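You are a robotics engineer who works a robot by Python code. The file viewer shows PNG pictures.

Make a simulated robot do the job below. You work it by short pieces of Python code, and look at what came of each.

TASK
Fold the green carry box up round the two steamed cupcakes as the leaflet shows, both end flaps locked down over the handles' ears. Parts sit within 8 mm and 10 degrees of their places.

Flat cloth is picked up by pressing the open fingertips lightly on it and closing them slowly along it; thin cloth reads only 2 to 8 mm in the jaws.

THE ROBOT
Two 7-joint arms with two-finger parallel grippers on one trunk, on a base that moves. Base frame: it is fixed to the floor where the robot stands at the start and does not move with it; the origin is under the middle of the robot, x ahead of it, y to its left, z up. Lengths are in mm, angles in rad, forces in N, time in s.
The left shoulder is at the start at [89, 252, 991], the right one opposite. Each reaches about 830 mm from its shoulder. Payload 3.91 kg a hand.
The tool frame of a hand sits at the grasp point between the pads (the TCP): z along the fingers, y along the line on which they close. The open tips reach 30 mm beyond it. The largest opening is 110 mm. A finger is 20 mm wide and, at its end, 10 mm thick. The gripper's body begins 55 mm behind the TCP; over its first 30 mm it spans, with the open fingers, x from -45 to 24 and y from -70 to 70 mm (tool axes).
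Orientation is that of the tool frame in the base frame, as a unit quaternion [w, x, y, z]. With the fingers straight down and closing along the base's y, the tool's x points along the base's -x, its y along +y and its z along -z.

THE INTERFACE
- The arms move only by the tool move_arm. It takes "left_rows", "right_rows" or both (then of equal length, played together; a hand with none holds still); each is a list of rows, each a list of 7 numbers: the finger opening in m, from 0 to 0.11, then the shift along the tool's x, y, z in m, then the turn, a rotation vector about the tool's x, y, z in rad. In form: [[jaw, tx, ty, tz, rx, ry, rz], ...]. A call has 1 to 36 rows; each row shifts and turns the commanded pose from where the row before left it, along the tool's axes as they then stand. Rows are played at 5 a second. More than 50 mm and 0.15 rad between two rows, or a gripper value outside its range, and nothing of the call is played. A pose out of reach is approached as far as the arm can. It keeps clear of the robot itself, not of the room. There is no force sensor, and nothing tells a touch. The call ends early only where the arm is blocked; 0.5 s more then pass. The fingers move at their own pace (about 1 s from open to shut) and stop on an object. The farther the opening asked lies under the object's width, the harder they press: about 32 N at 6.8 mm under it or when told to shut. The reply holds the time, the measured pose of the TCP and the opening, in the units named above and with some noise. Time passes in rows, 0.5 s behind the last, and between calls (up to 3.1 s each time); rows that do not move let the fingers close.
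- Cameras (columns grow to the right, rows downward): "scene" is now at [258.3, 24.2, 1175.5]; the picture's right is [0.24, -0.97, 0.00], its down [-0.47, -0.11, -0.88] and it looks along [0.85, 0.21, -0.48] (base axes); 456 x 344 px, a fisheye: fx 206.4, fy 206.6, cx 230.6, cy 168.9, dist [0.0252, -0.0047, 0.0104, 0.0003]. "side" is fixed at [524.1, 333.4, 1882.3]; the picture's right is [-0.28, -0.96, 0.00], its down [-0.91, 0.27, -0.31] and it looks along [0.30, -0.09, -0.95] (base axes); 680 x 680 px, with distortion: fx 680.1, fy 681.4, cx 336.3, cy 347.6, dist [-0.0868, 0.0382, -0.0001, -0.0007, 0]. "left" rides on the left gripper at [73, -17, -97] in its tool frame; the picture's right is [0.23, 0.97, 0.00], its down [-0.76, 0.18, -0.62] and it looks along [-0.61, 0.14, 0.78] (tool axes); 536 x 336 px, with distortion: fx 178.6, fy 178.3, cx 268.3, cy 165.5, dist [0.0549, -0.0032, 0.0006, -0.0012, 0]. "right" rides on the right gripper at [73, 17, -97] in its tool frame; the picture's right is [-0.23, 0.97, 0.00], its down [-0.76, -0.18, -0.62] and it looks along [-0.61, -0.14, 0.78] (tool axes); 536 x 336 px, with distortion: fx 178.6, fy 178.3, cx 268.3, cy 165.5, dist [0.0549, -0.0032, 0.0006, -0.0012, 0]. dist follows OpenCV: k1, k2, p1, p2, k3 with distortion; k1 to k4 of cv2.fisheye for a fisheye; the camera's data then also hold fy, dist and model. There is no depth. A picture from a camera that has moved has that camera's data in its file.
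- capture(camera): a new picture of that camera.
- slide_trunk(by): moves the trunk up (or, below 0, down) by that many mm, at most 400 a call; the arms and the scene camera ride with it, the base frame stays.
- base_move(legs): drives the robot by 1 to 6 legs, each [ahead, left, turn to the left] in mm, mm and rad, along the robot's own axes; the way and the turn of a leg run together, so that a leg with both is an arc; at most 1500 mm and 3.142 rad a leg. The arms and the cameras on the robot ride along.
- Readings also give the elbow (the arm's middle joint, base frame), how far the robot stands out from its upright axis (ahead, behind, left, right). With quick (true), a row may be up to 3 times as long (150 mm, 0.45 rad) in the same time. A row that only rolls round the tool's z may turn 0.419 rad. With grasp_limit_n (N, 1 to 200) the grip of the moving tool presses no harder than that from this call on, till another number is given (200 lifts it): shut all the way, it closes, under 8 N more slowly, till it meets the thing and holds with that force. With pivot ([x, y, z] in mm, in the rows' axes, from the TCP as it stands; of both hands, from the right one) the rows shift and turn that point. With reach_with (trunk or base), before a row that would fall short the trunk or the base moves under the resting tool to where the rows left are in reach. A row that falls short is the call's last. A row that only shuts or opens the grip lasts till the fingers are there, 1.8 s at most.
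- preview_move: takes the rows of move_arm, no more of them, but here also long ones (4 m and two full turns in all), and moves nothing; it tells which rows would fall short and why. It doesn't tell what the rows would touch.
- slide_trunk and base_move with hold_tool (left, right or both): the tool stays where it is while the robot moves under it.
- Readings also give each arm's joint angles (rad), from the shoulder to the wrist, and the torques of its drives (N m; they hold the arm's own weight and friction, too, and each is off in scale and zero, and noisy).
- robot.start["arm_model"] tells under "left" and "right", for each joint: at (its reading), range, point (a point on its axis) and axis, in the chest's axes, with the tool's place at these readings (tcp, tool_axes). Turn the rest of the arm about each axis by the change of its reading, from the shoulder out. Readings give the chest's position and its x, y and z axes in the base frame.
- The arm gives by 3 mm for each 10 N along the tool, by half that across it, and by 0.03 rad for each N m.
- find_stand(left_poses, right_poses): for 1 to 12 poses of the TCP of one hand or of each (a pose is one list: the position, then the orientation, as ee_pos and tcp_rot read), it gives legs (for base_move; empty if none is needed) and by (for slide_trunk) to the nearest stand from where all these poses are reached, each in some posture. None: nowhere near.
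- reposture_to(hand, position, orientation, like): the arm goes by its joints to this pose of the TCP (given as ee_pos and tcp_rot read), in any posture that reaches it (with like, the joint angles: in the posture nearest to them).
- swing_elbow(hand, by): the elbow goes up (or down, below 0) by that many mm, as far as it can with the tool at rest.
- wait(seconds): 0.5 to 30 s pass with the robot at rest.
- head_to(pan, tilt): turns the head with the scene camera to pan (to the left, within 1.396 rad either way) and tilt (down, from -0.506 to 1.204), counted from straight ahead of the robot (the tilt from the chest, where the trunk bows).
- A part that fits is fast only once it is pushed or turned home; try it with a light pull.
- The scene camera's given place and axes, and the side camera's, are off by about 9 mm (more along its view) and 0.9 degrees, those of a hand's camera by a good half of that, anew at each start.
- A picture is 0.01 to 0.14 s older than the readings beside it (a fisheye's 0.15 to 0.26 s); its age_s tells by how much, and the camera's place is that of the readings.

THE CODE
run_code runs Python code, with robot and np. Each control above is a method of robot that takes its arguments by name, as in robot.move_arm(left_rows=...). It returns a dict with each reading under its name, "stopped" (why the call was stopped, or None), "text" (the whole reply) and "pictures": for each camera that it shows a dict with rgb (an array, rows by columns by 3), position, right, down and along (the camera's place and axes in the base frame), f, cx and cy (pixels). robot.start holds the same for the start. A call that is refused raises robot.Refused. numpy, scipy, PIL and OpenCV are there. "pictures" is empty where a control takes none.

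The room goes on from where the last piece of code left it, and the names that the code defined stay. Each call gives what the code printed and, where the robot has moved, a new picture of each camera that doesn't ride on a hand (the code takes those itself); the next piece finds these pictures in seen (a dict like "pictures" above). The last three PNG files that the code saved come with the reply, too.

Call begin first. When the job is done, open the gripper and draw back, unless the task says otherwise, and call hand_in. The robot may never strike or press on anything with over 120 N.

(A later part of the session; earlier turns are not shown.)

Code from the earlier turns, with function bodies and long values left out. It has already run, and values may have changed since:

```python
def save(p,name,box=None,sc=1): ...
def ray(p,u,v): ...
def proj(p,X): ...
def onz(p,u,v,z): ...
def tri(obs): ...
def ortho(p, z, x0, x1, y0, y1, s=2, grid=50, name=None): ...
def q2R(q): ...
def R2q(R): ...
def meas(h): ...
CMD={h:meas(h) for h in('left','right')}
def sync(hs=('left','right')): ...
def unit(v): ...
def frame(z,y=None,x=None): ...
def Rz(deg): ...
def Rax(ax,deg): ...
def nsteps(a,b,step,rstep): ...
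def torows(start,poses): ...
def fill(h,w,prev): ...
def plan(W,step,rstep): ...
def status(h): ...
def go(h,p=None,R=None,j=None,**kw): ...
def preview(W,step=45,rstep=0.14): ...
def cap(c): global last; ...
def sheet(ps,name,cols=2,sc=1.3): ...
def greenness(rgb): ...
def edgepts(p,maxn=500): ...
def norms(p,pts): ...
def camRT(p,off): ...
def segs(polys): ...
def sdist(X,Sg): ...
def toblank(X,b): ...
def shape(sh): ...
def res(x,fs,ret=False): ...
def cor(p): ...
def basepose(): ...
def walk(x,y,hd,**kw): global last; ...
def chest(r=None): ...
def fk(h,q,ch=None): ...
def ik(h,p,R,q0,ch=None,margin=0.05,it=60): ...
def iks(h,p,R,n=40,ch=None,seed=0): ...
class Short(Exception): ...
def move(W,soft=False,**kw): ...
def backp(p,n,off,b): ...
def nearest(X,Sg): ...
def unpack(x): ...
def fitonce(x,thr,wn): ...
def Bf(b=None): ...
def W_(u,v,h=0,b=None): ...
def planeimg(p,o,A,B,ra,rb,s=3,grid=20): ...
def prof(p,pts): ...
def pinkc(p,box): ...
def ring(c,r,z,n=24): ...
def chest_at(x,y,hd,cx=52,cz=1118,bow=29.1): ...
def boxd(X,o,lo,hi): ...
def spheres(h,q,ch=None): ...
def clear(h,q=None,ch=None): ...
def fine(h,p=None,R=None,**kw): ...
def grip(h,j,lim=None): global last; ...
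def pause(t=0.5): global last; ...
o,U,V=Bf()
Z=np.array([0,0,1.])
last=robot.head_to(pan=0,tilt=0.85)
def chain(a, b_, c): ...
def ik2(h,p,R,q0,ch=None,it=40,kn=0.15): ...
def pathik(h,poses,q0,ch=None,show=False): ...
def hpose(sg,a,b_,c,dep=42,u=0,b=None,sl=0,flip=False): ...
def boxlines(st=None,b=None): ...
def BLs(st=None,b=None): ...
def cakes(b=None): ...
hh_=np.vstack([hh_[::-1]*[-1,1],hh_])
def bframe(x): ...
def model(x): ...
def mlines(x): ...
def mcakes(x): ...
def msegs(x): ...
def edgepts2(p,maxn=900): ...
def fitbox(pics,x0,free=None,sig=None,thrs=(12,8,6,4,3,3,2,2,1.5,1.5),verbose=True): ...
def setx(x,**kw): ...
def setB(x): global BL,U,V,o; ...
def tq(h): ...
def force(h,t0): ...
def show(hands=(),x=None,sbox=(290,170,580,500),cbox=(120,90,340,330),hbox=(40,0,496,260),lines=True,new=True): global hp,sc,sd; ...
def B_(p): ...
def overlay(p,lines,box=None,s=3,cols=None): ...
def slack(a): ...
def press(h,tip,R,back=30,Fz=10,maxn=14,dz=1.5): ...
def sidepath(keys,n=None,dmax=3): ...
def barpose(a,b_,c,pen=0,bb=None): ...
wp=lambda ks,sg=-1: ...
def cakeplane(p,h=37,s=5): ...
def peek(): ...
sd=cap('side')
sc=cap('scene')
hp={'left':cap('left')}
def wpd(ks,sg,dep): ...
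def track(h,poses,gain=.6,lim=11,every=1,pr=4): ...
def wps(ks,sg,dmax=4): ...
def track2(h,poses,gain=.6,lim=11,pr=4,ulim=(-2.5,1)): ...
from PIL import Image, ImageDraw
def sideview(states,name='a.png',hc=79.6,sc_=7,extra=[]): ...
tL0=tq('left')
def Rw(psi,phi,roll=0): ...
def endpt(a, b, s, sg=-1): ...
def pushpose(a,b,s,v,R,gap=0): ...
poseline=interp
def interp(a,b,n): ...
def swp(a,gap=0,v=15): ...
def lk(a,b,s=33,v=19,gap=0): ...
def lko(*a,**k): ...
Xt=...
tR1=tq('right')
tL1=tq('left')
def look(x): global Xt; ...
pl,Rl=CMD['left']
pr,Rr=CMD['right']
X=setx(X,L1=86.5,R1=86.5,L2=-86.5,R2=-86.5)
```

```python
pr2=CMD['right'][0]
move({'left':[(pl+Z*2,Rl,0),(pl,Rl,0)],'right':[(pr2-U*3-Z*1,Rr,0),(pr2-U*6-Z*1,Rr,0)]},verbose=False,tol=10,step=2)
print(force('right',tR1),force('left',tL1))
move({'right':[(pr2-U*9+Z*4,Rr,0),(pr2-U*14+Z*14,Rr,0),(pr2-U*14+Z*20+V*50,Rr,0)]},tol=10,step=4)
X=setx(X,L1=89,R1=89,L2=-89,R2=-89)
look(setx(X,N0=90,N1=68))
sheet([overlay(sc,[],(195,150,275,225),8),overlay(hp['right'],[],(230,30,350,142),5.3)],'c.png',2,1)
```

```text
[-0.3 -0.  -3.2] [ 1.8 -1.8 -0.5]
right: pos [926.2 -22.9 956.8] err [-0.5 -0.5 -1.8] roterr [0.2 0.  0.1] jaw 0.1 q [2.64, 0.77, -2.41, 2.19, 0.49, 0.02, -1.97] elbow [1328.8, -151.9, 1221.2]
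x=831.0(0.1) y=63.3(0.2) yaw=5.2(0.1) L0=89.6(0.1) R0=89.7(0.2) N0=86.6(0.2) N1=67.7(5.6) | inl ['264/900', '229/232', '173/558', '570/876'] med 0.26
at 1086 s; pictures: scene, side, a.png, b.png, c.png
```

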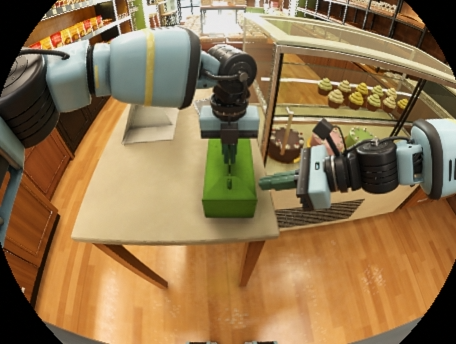

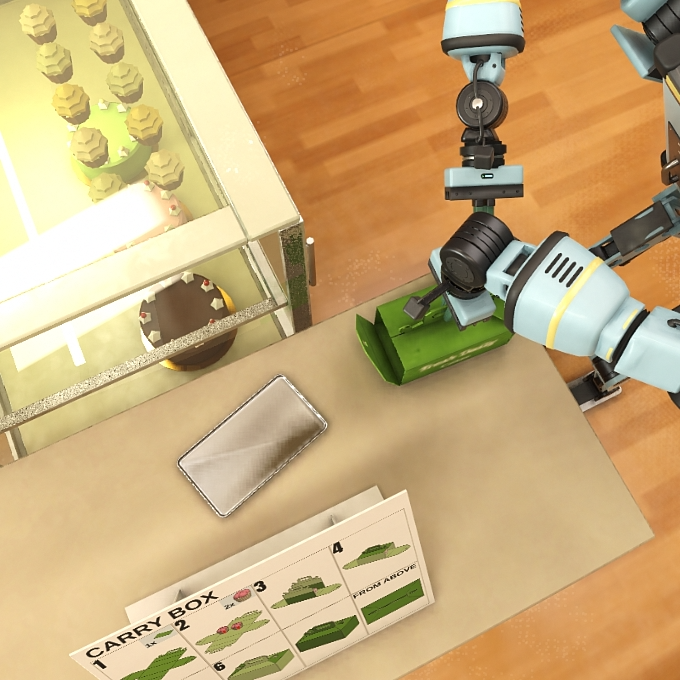

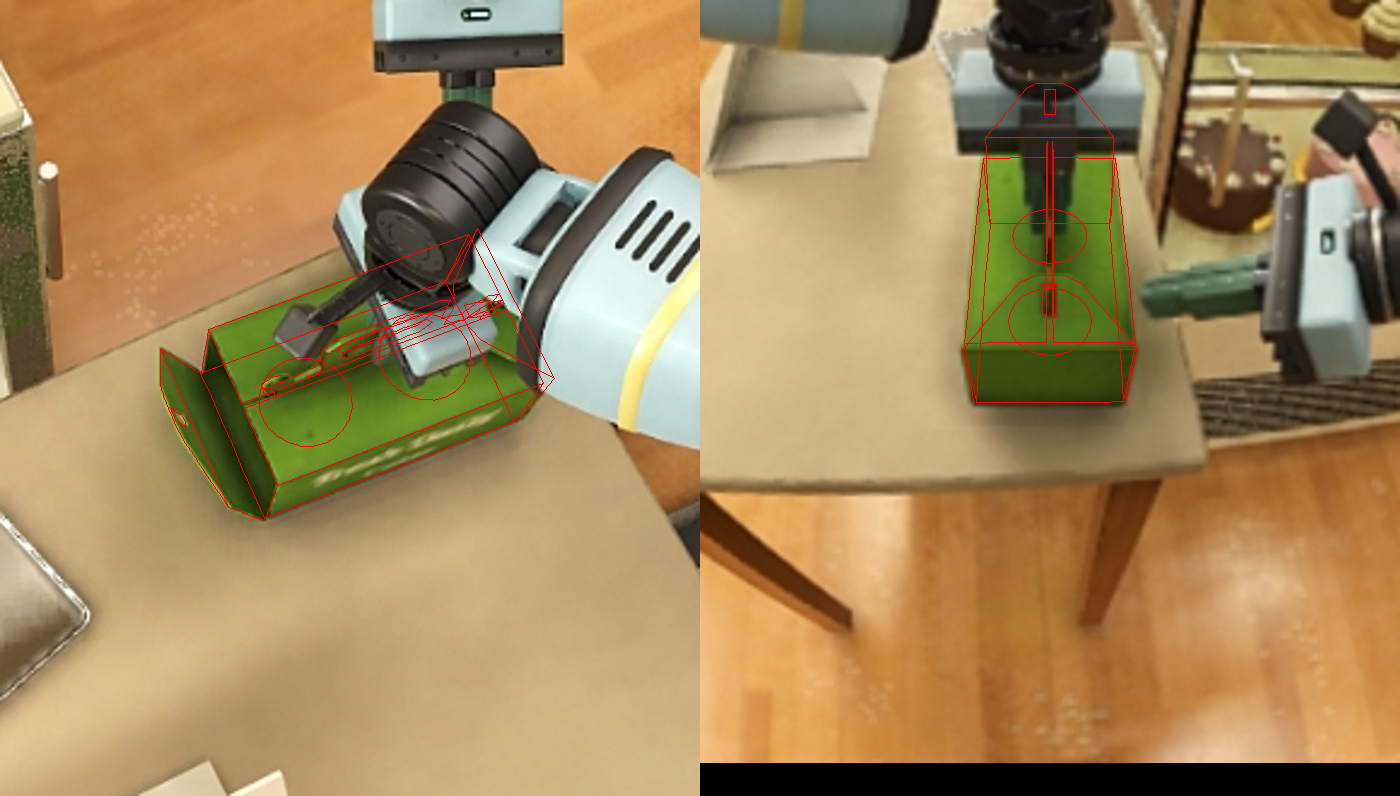

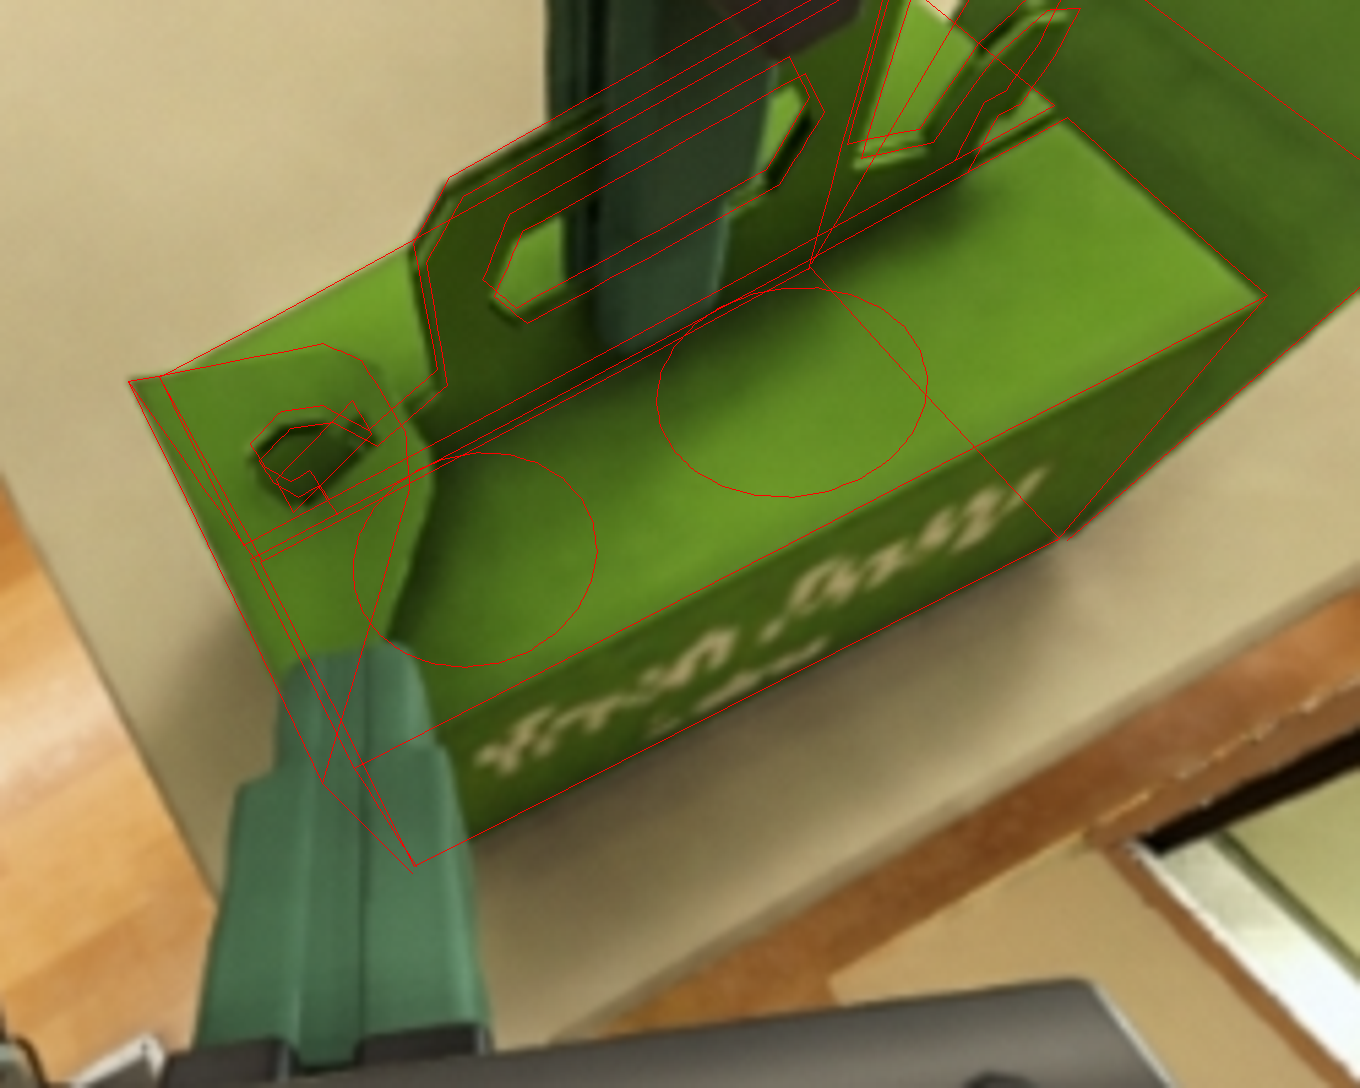

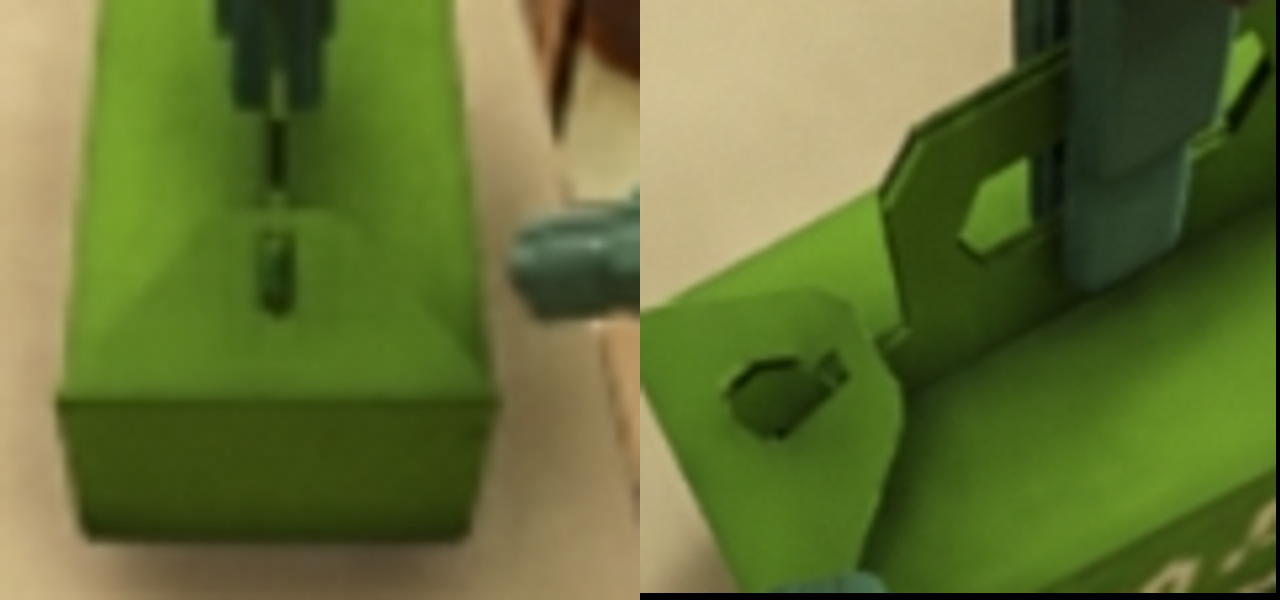

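```python
X[:3]=[831.0,63.2,5.2];setB(X)
def camview(cam_uvh,psi=90,phi=0):
    ps,ph=np.radians([psi,phi]);z=np.cos(ph)*(np.cos(ps)*U-np.sin(ps)*V)-np.sin(ph)*Z
    R=frame(z,x=U+0*Z);return W_(*cam_uvh)-R@np.array([73,17,-97.]),R
pv,Rv=camview((-72,95,108),90,0);print(B_(pv))
pc,Rc=CMD['right']
mid=W_(-160,110,140)
keys=[(pc,Rc),(mid,Rw(85,10)),(mid,Rv),(pv+V*60,Rv),(pv,Rv)]
r_=pathik('right',poseline(keys),last['right_joint angles']);print(r_[:3],r_[3][-1])
preview({'right':[(p,R,0) for p,R in keys[1:]]});
```

```text
[-145.   -2.  125.]
(0.15, 1.0, np.float64(0.12)) [ 1.9  0.7 -1.9  2.   0.7  0.4 -1.1]
every row is in reach
at 1086 s; pictures: scene, side
```

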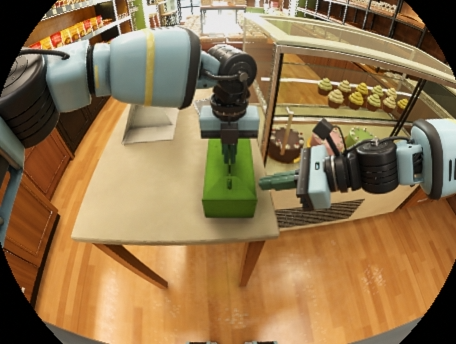

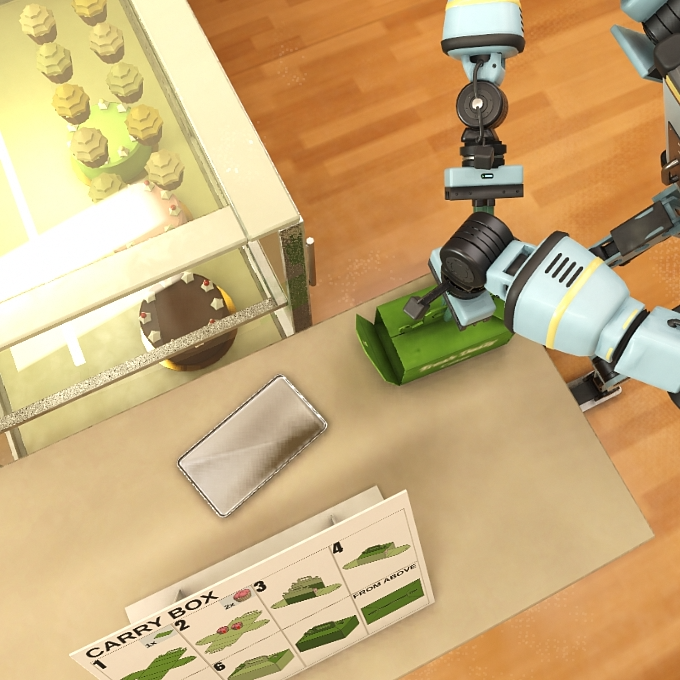

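```python
pv,Rv=camview((-60,103,106),90,0)
keys=[(mid,Rw(85,10)),(mid,Rv),(pv+V*50,Rv),(pv,Rv)]
move({'right':[(p,R,0) for p,R in keys]},step=15,rstep=.1)
pC=cap('right')
def closeup(p,x,name='b.png',box=(190,0,400,110),k=6.4):
    a=overlay(p,[],box,k);b=overlay(p,mlines(x),box,k)
    sheet([a.rotate(0),b],name,1,2)
save(overlay(pC,mlines(Xt),(0,0,536,336),2.5),'a.png')
closeup(pC,Xt)
```

```text
right: pos [847.5 -70.3 941.7] err [-1.5 -1.6 -2.3] roterr [0.1 0.  0.1] jaw 0.1 q [1.95, 0.74, -1.96, 2.0, 0.71, 0.44, -1.06] elbow [1312.4, -118.4, 1061.7]
Traceback (most recent call last):
  File "code109", line 10, in <module>
    closeup(pC,Xt)
    ~~~~~~~^^^^^^^
  File "code109", line 8, in closeup
    sheet([a.rotate(0),b],name,1,2)
           ^^^^^^^^
AttributeError: 'numpy.ndarray' object has no attribute 'rotate'
at 1092 s; pictures: scene, side, a.png
```

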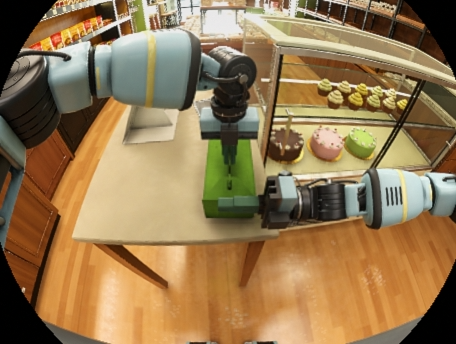

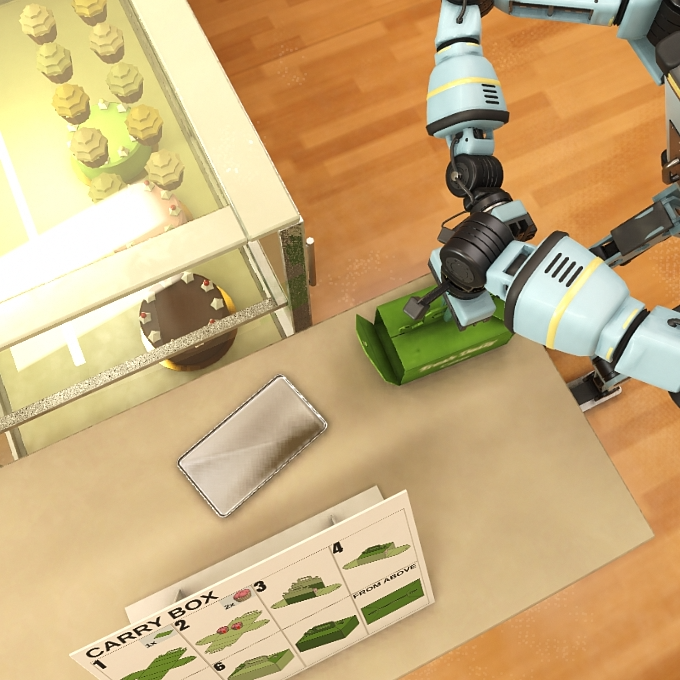

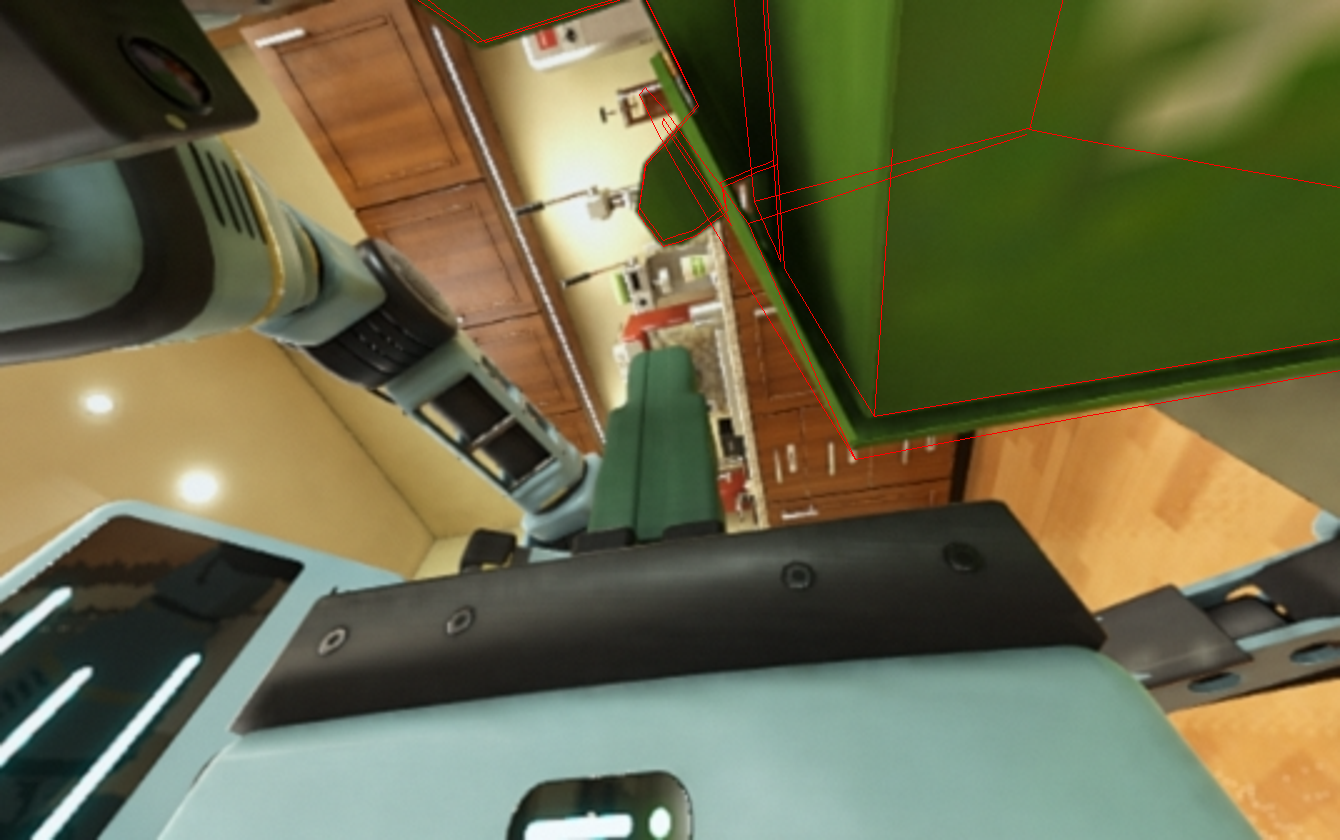

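```python
import cv2
def rect(p,v=0,u0=-115,u1=-35,h0=65,h1=125,k=14,lines=None):
    q=cor(p);uu,hh=np.meshgrid(np.arange(u0,u1,1/k),np.arange(h1,h0,-1/k))
    P3=o+uu[...,None]*U+v*V+hh[...,None]*Z if False else W_(0,v,0)+uu[...,None]*U+hh[...,None]*Z
    px=np.asarray(proj(q,P3.reshape(-1,3))).reshape(*uu.shape,2).astype(np.float32)
    im=cv2.remap(np.ascontiguousarray(p['rgb']),px[...,0],px[...,1],cv2.INTER_CUBIC)
    im=(255*(im/255.)**.6).astype(np.uint8)
    I=Image.fromarray(im);d=ImageDraw.Draw(I);T=lambda a,b:((a-u0)*k,(h1-b)*k)
    for g in range(int(np.ceil(u0/10))*10,u1,10): d.line([T(g,h0),T(g,h0+2)],fill='white');d.text(T(g,h0+3),str(g),fill='white')
    for g in range(int(np.ceil(h0/10))*10,h1,10): d.line([T(u0,g),T(u0+2,g)],fill='white');d.text(T(u0+2,g),str(g),fill='white')
    for l in lines or []: d.line([T(*q_) for q_ in l],fill='red')
    return np.array(I)
def prof(a,b,hc=80):
    t1=np.radians(a);t2=t1+np.radians(b);p0=np.array([96.3,-.3]);p1=p0+83*np.array([np.cos(t1),np.sin(t1)]);e=np.array([np.cos(t2),np.sin(t2)]);m=np.array([-1,1])
    return [[(x,y-191.3+hc) for x,y in hh_],[p0*m,p1*m,(p1+21.7*e)*m],[(p1+44.2*e)*m,(p1+50*e)*m]]
save(rect(pC),'a.png');save(rect(pC,lines=prof(88.5,72)),'b.png')
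Xt=fitbox([sd,sc,pC],setx(Xt,N0=88,N1=72),free=['x','y','yaw','N0','N1'],thrs=(5,4,3,3,2,2,1.5,1.5),sig={'x':3,'y':3,'yaw':2,'N0':4,'N1':6})
```

```text
x=830.6(0.1) y=62.9(0.1) yaw=5.0(0.1) N0=88.0(0.1) N1=70.3(0.3) | inl ['260/900', '229/232', '516/718'] med 0.23
at 1092 s; pictures: a.png, b.png
```

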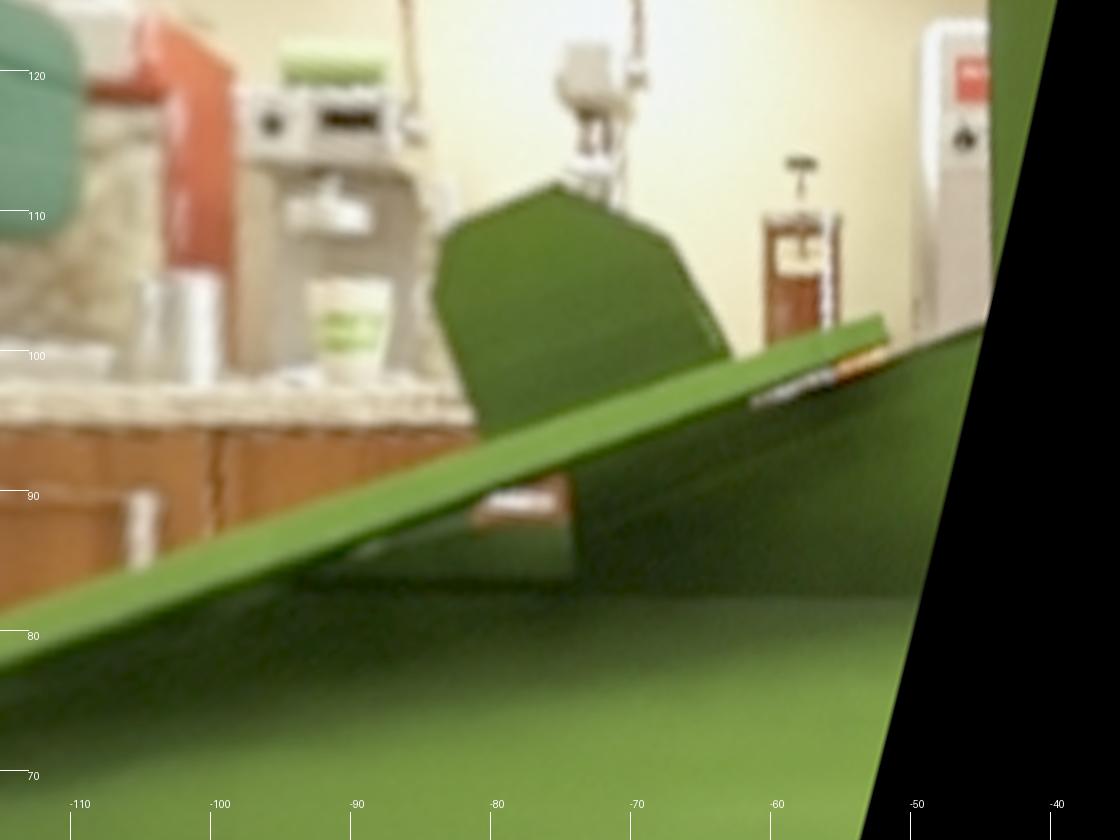

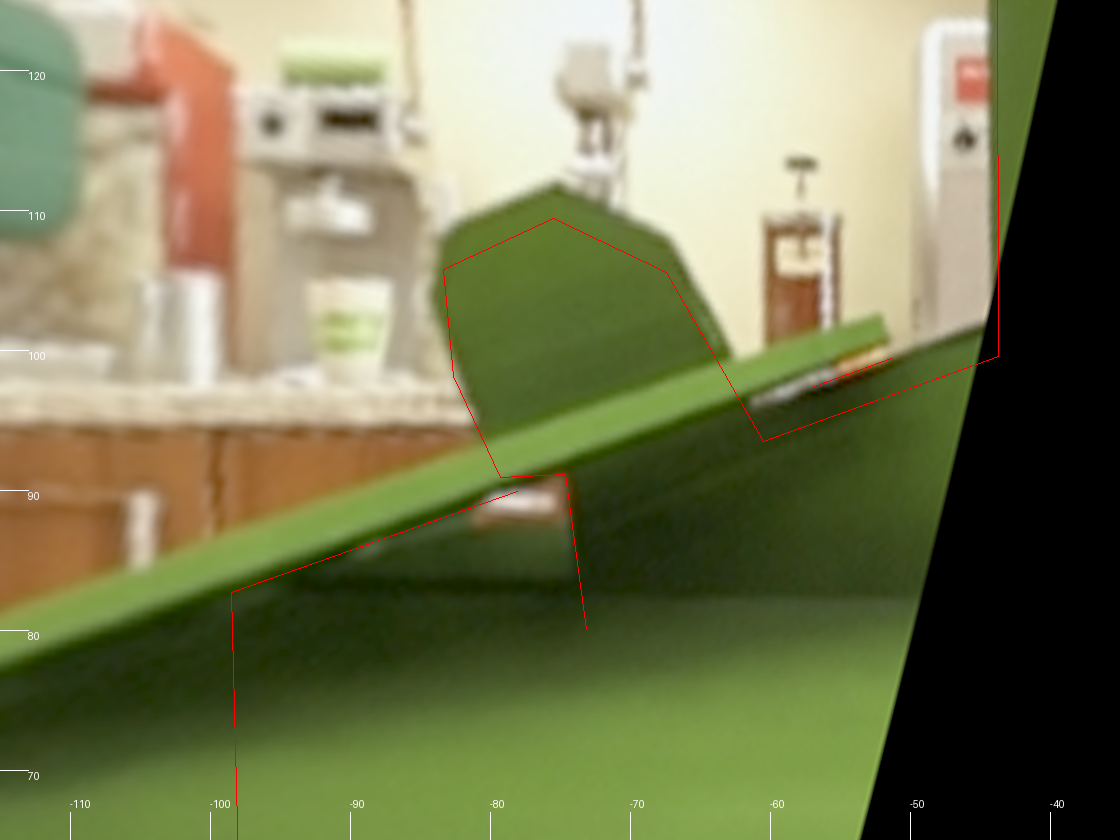

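```python
im0=rect(pC,v=57,u0=-115,u1=-65,h0=40,h1=95,k=12)
pv0=pv.copy()
pp=W_(-120,16,80);go('right',W_(-133,16,80),Rv,step=10,verbose=False);e=meas('right')[0]-W_(-133,16,80)
go('right',pp-e*.8,Rv,step=5,verbose=False);tR1=tq('right');tL1=tq('left')
for u_ in np.arange(-118,-100,1.5):
    go('right',W_(u_,16,80)-e*.8,Rv,verbose=False,tol=10);F=force('right',tR1);FL=force('left',tL1)
    print(u_,B_(meas('right')[0]),F,FL)
    if FL@U<-4 or F@U>7: break
pD=cap('right')
go('right',W_(-133,16,80),Rv,step=5,verbose=False);go('right',pv0,Rv,step=10,verbose=False)
pE=cap('right')
sheet([im0,rect(pE,v=57,u0=-115,u1=-65,h0=40,h1=95,k=12)],'a.png',2,1)
sheet([rect(pC,u0=-100,u1=-45,h0=75,h1=115,k=12),rect(pE,u0=-100,u1=-45,h0=75,h1=115,k=12)],'b.png',2,1)
Xt=fitbox([cap('side'),cap('scene'),pE],Xt,free=['x','y','yaw','N0','N1'],thrs=(5,4,3,3,2,2,1.5,1.5),sig={'x':3,'y':3,'yaw':2,'N0':4,'N1':6})
```

```text
-118.0 [-117.9   14.6   78.8] [-0.3  1.2  0.8] [ 0.3  0.  -0.3]
-116.5 [-116.6   16.    79.1] [0.3 0.7 0.4] [ 0.3  0.1 -0.4]
-115.0 [-114.6   15.5   79.7] [-0.4  1.1  0.2] [ 0.2  0.  -0.4]
-113.5 [-112.8   15.5   79.7] [ 0.2  0.6 -0.3] [ 0.4  0.  -0.3]
-112.0 [-111.2   16.6   81.1] [-0.3  0.4  0.6] [ 0.2  0.1 -0.8]
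-110.5 [-110.9   15.3   79.5] [-1.   2.2 -0.8] [-0.1 -1.8  0.9]
-109.0 [-109.8   14.4   79.5] [-1.7  4.1  0.2] [ 1.3 -3.   0.3]
-107.5 [-109.1   15.7   79.9] [-2.7  5.7 -0. ] [ 1.1 -4.7  0.6]
x=830.5(0.1) y=62.6(0.1) yaw=4.9(0.1) N0=88.1(0.2) N1=68.9(0.3) | inl ['260/900', '177/177', '453/705'] med 0.32
at 1102 s; pictures: scene, side, a.png, b.png
```

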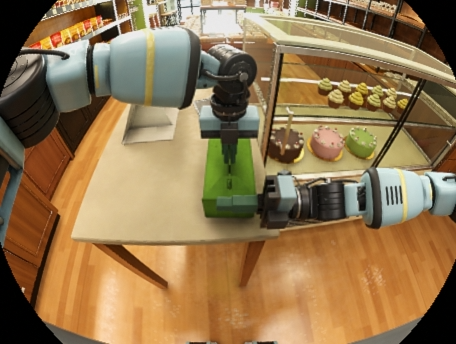

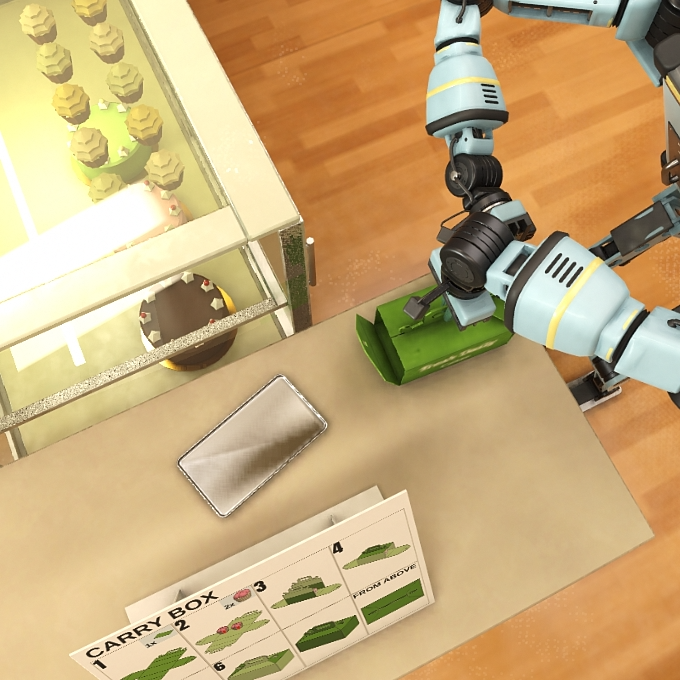

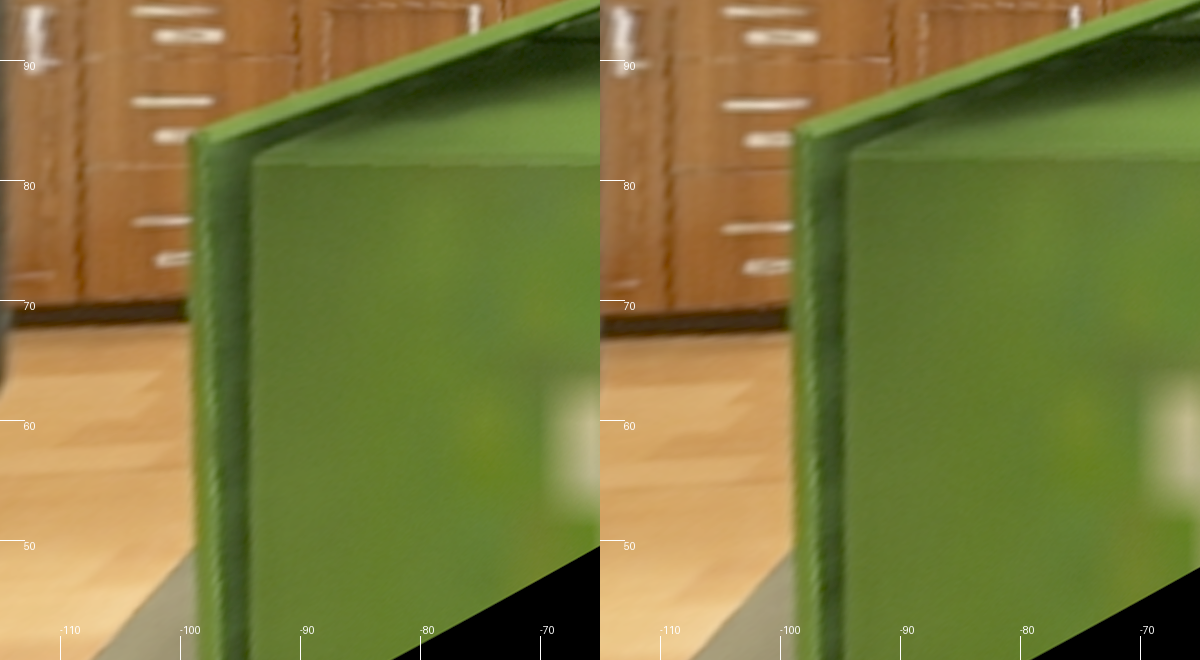

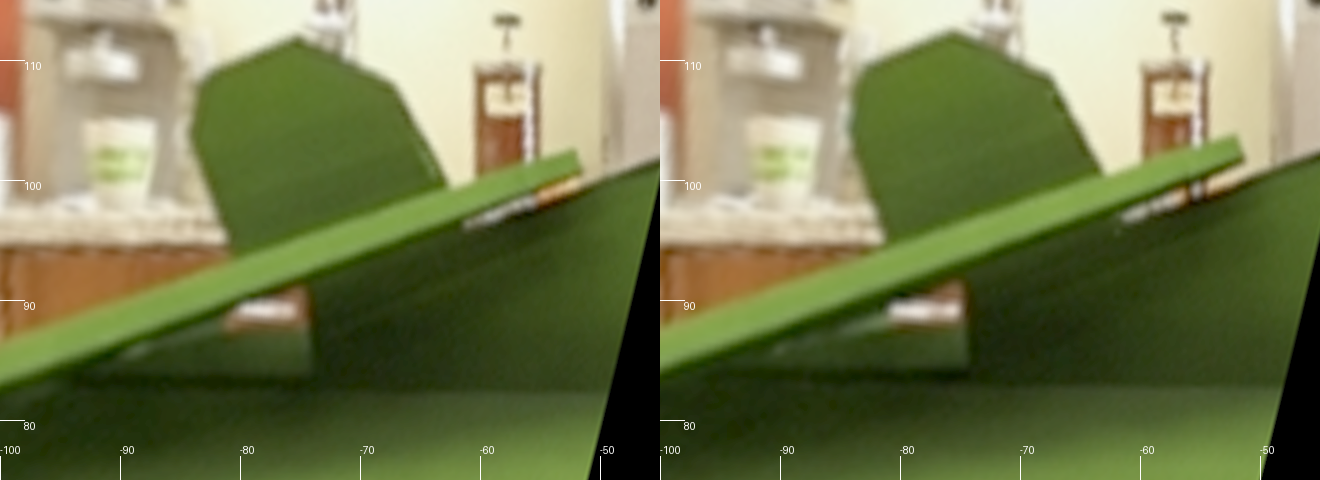

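```python
ims=[]
for cam,phi in (((-68,88,122),15),((-68,66,142),35)):
    pv,Rv2=camview(cam,90,phi);print(B_(pv))
    go('right',pv,Rv2,step=10,rstep=.06)
    p_=cap('right');ims.append(p_)
sheet([rect(p_,v=2,u0=-100,u1=-50,h0=75,h1=120,k=14) for p_ in ims],'a.png',2,1)
save(overlay(ims[-1],[],(180,0,380,130),6.5),'b.png')
```

```text
[-141.   -10.1  113.3]
right: pos [833.3 -77.3 932.4] err [-0.4  0.8 -1.9] roterr [0.1 0.1 0.2] jaw 0.1 q [2.15, 0.67, -2.07, 2.08, 0.7, 0.2, -0.93] elbow [1293.2, -105.4, 1111.6]
[-141.   -23.2  100.3]
right: pos [818.8 -78.9 919.7] err [-1.9  0.4 -1.6] roterr [-0.1  0.2  0.2] jaw 0.1 q [2.5, 0.42, -2.31, 2.08, 0.77, 0.08, -0.72] elbow [1216.4, -92.9, 1212.9]
at 1105 s; pictures: scene, side, a.png, b.png
```

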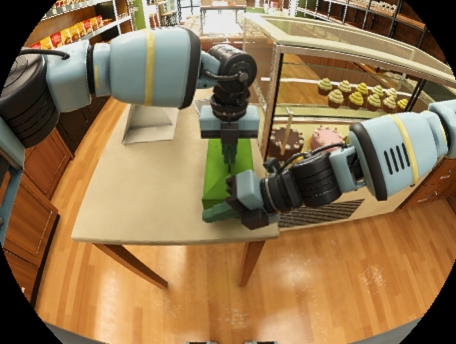

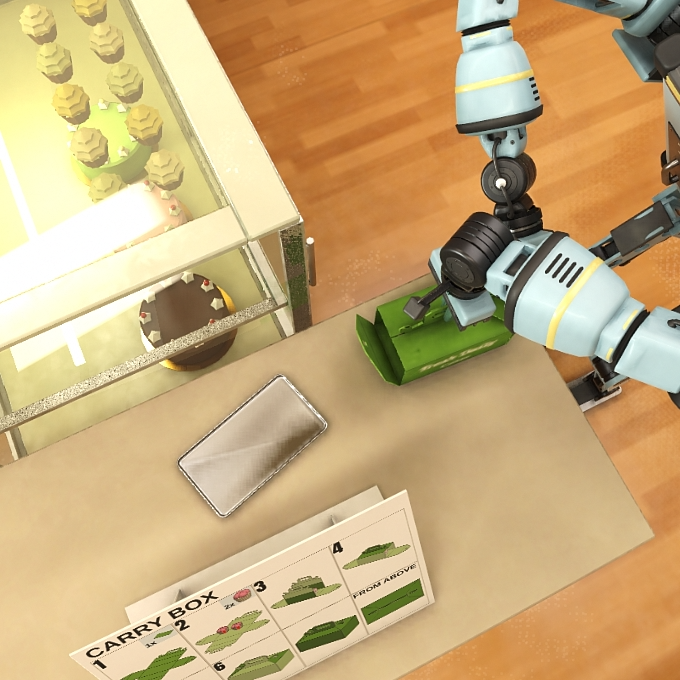

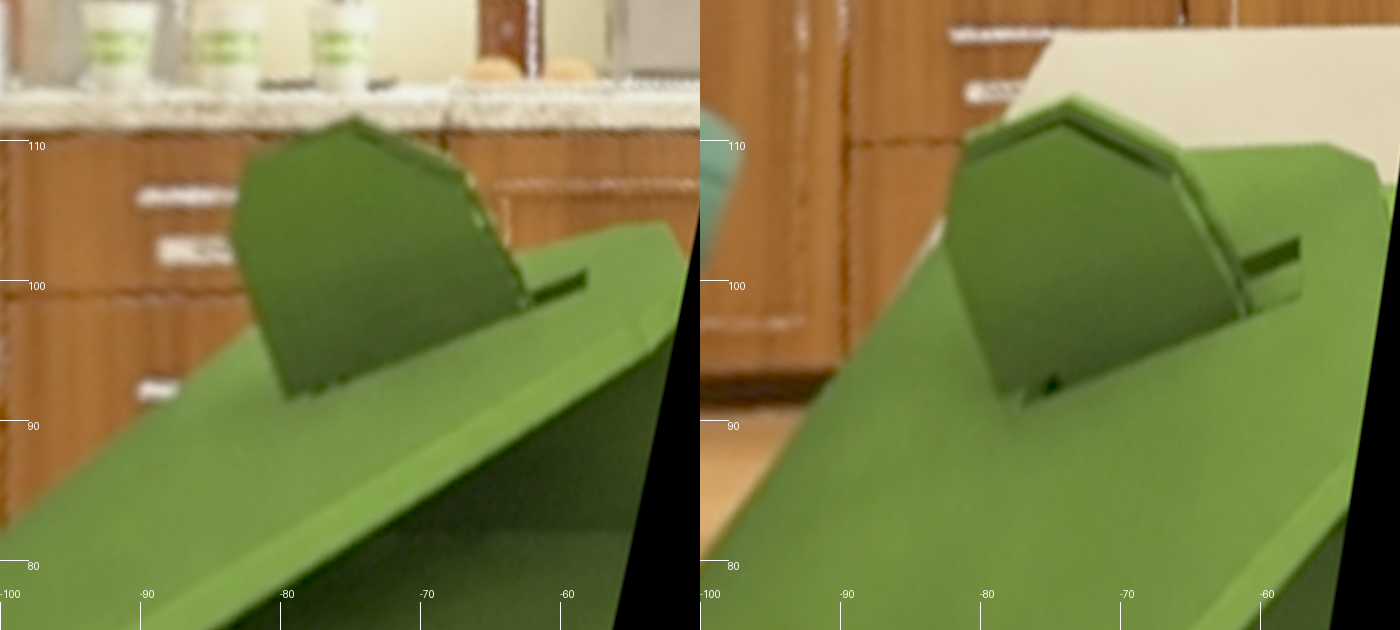

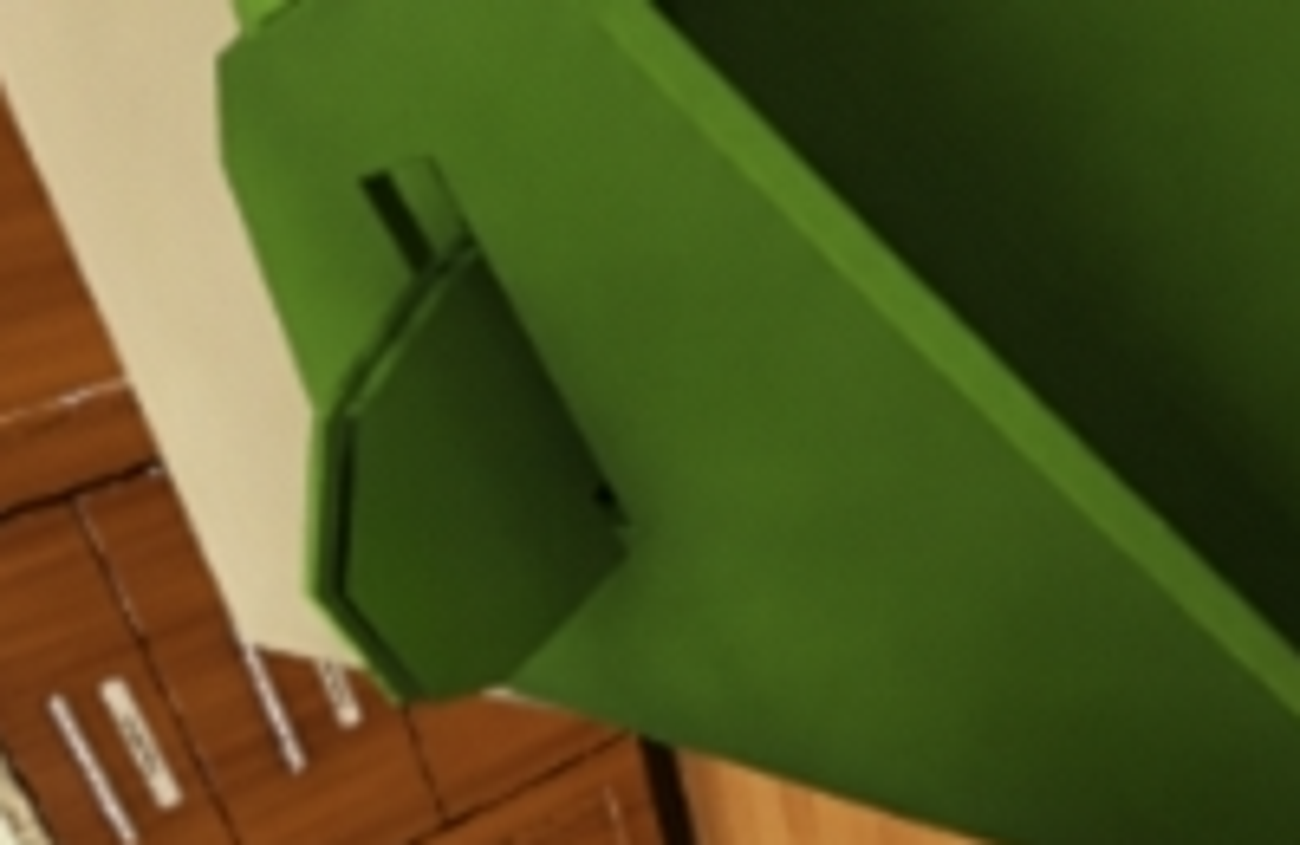

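```python
pv,Rv2=camview((-66,88,122),90,15);go('right',pv,Rv2,step=10,rstep=.06)
p1=cap('right')
print(force('left',tL0))
grip('left',7);pause(1);p2=cap('right');grip('left',30);pause(10);p3=cap('right')
sheet([rect(p_,v=2,u0=-100,u1=-50,h0=75,h1=120,k=9) for p_ in (p1,p2,p3)],'c.png',3,1)
show(('right',),hbox=(0,0,536,336),x=Xt)
```

```text
right: pos [832.6 -77.1 932.6] err [-0.9 -1.  -1.7] roterr [-0.2  0.2 -0.1] jaw 0.1 q [2.15, 0.66, -2.08, 2.07, 0.72, 0.21, -0.94] elbow [1290.8, -101.4, 1116.1]
[-0.4 -1.1  3.2]
at 1119 s; pictures: scene, side, c.png, a.png, b.png
```

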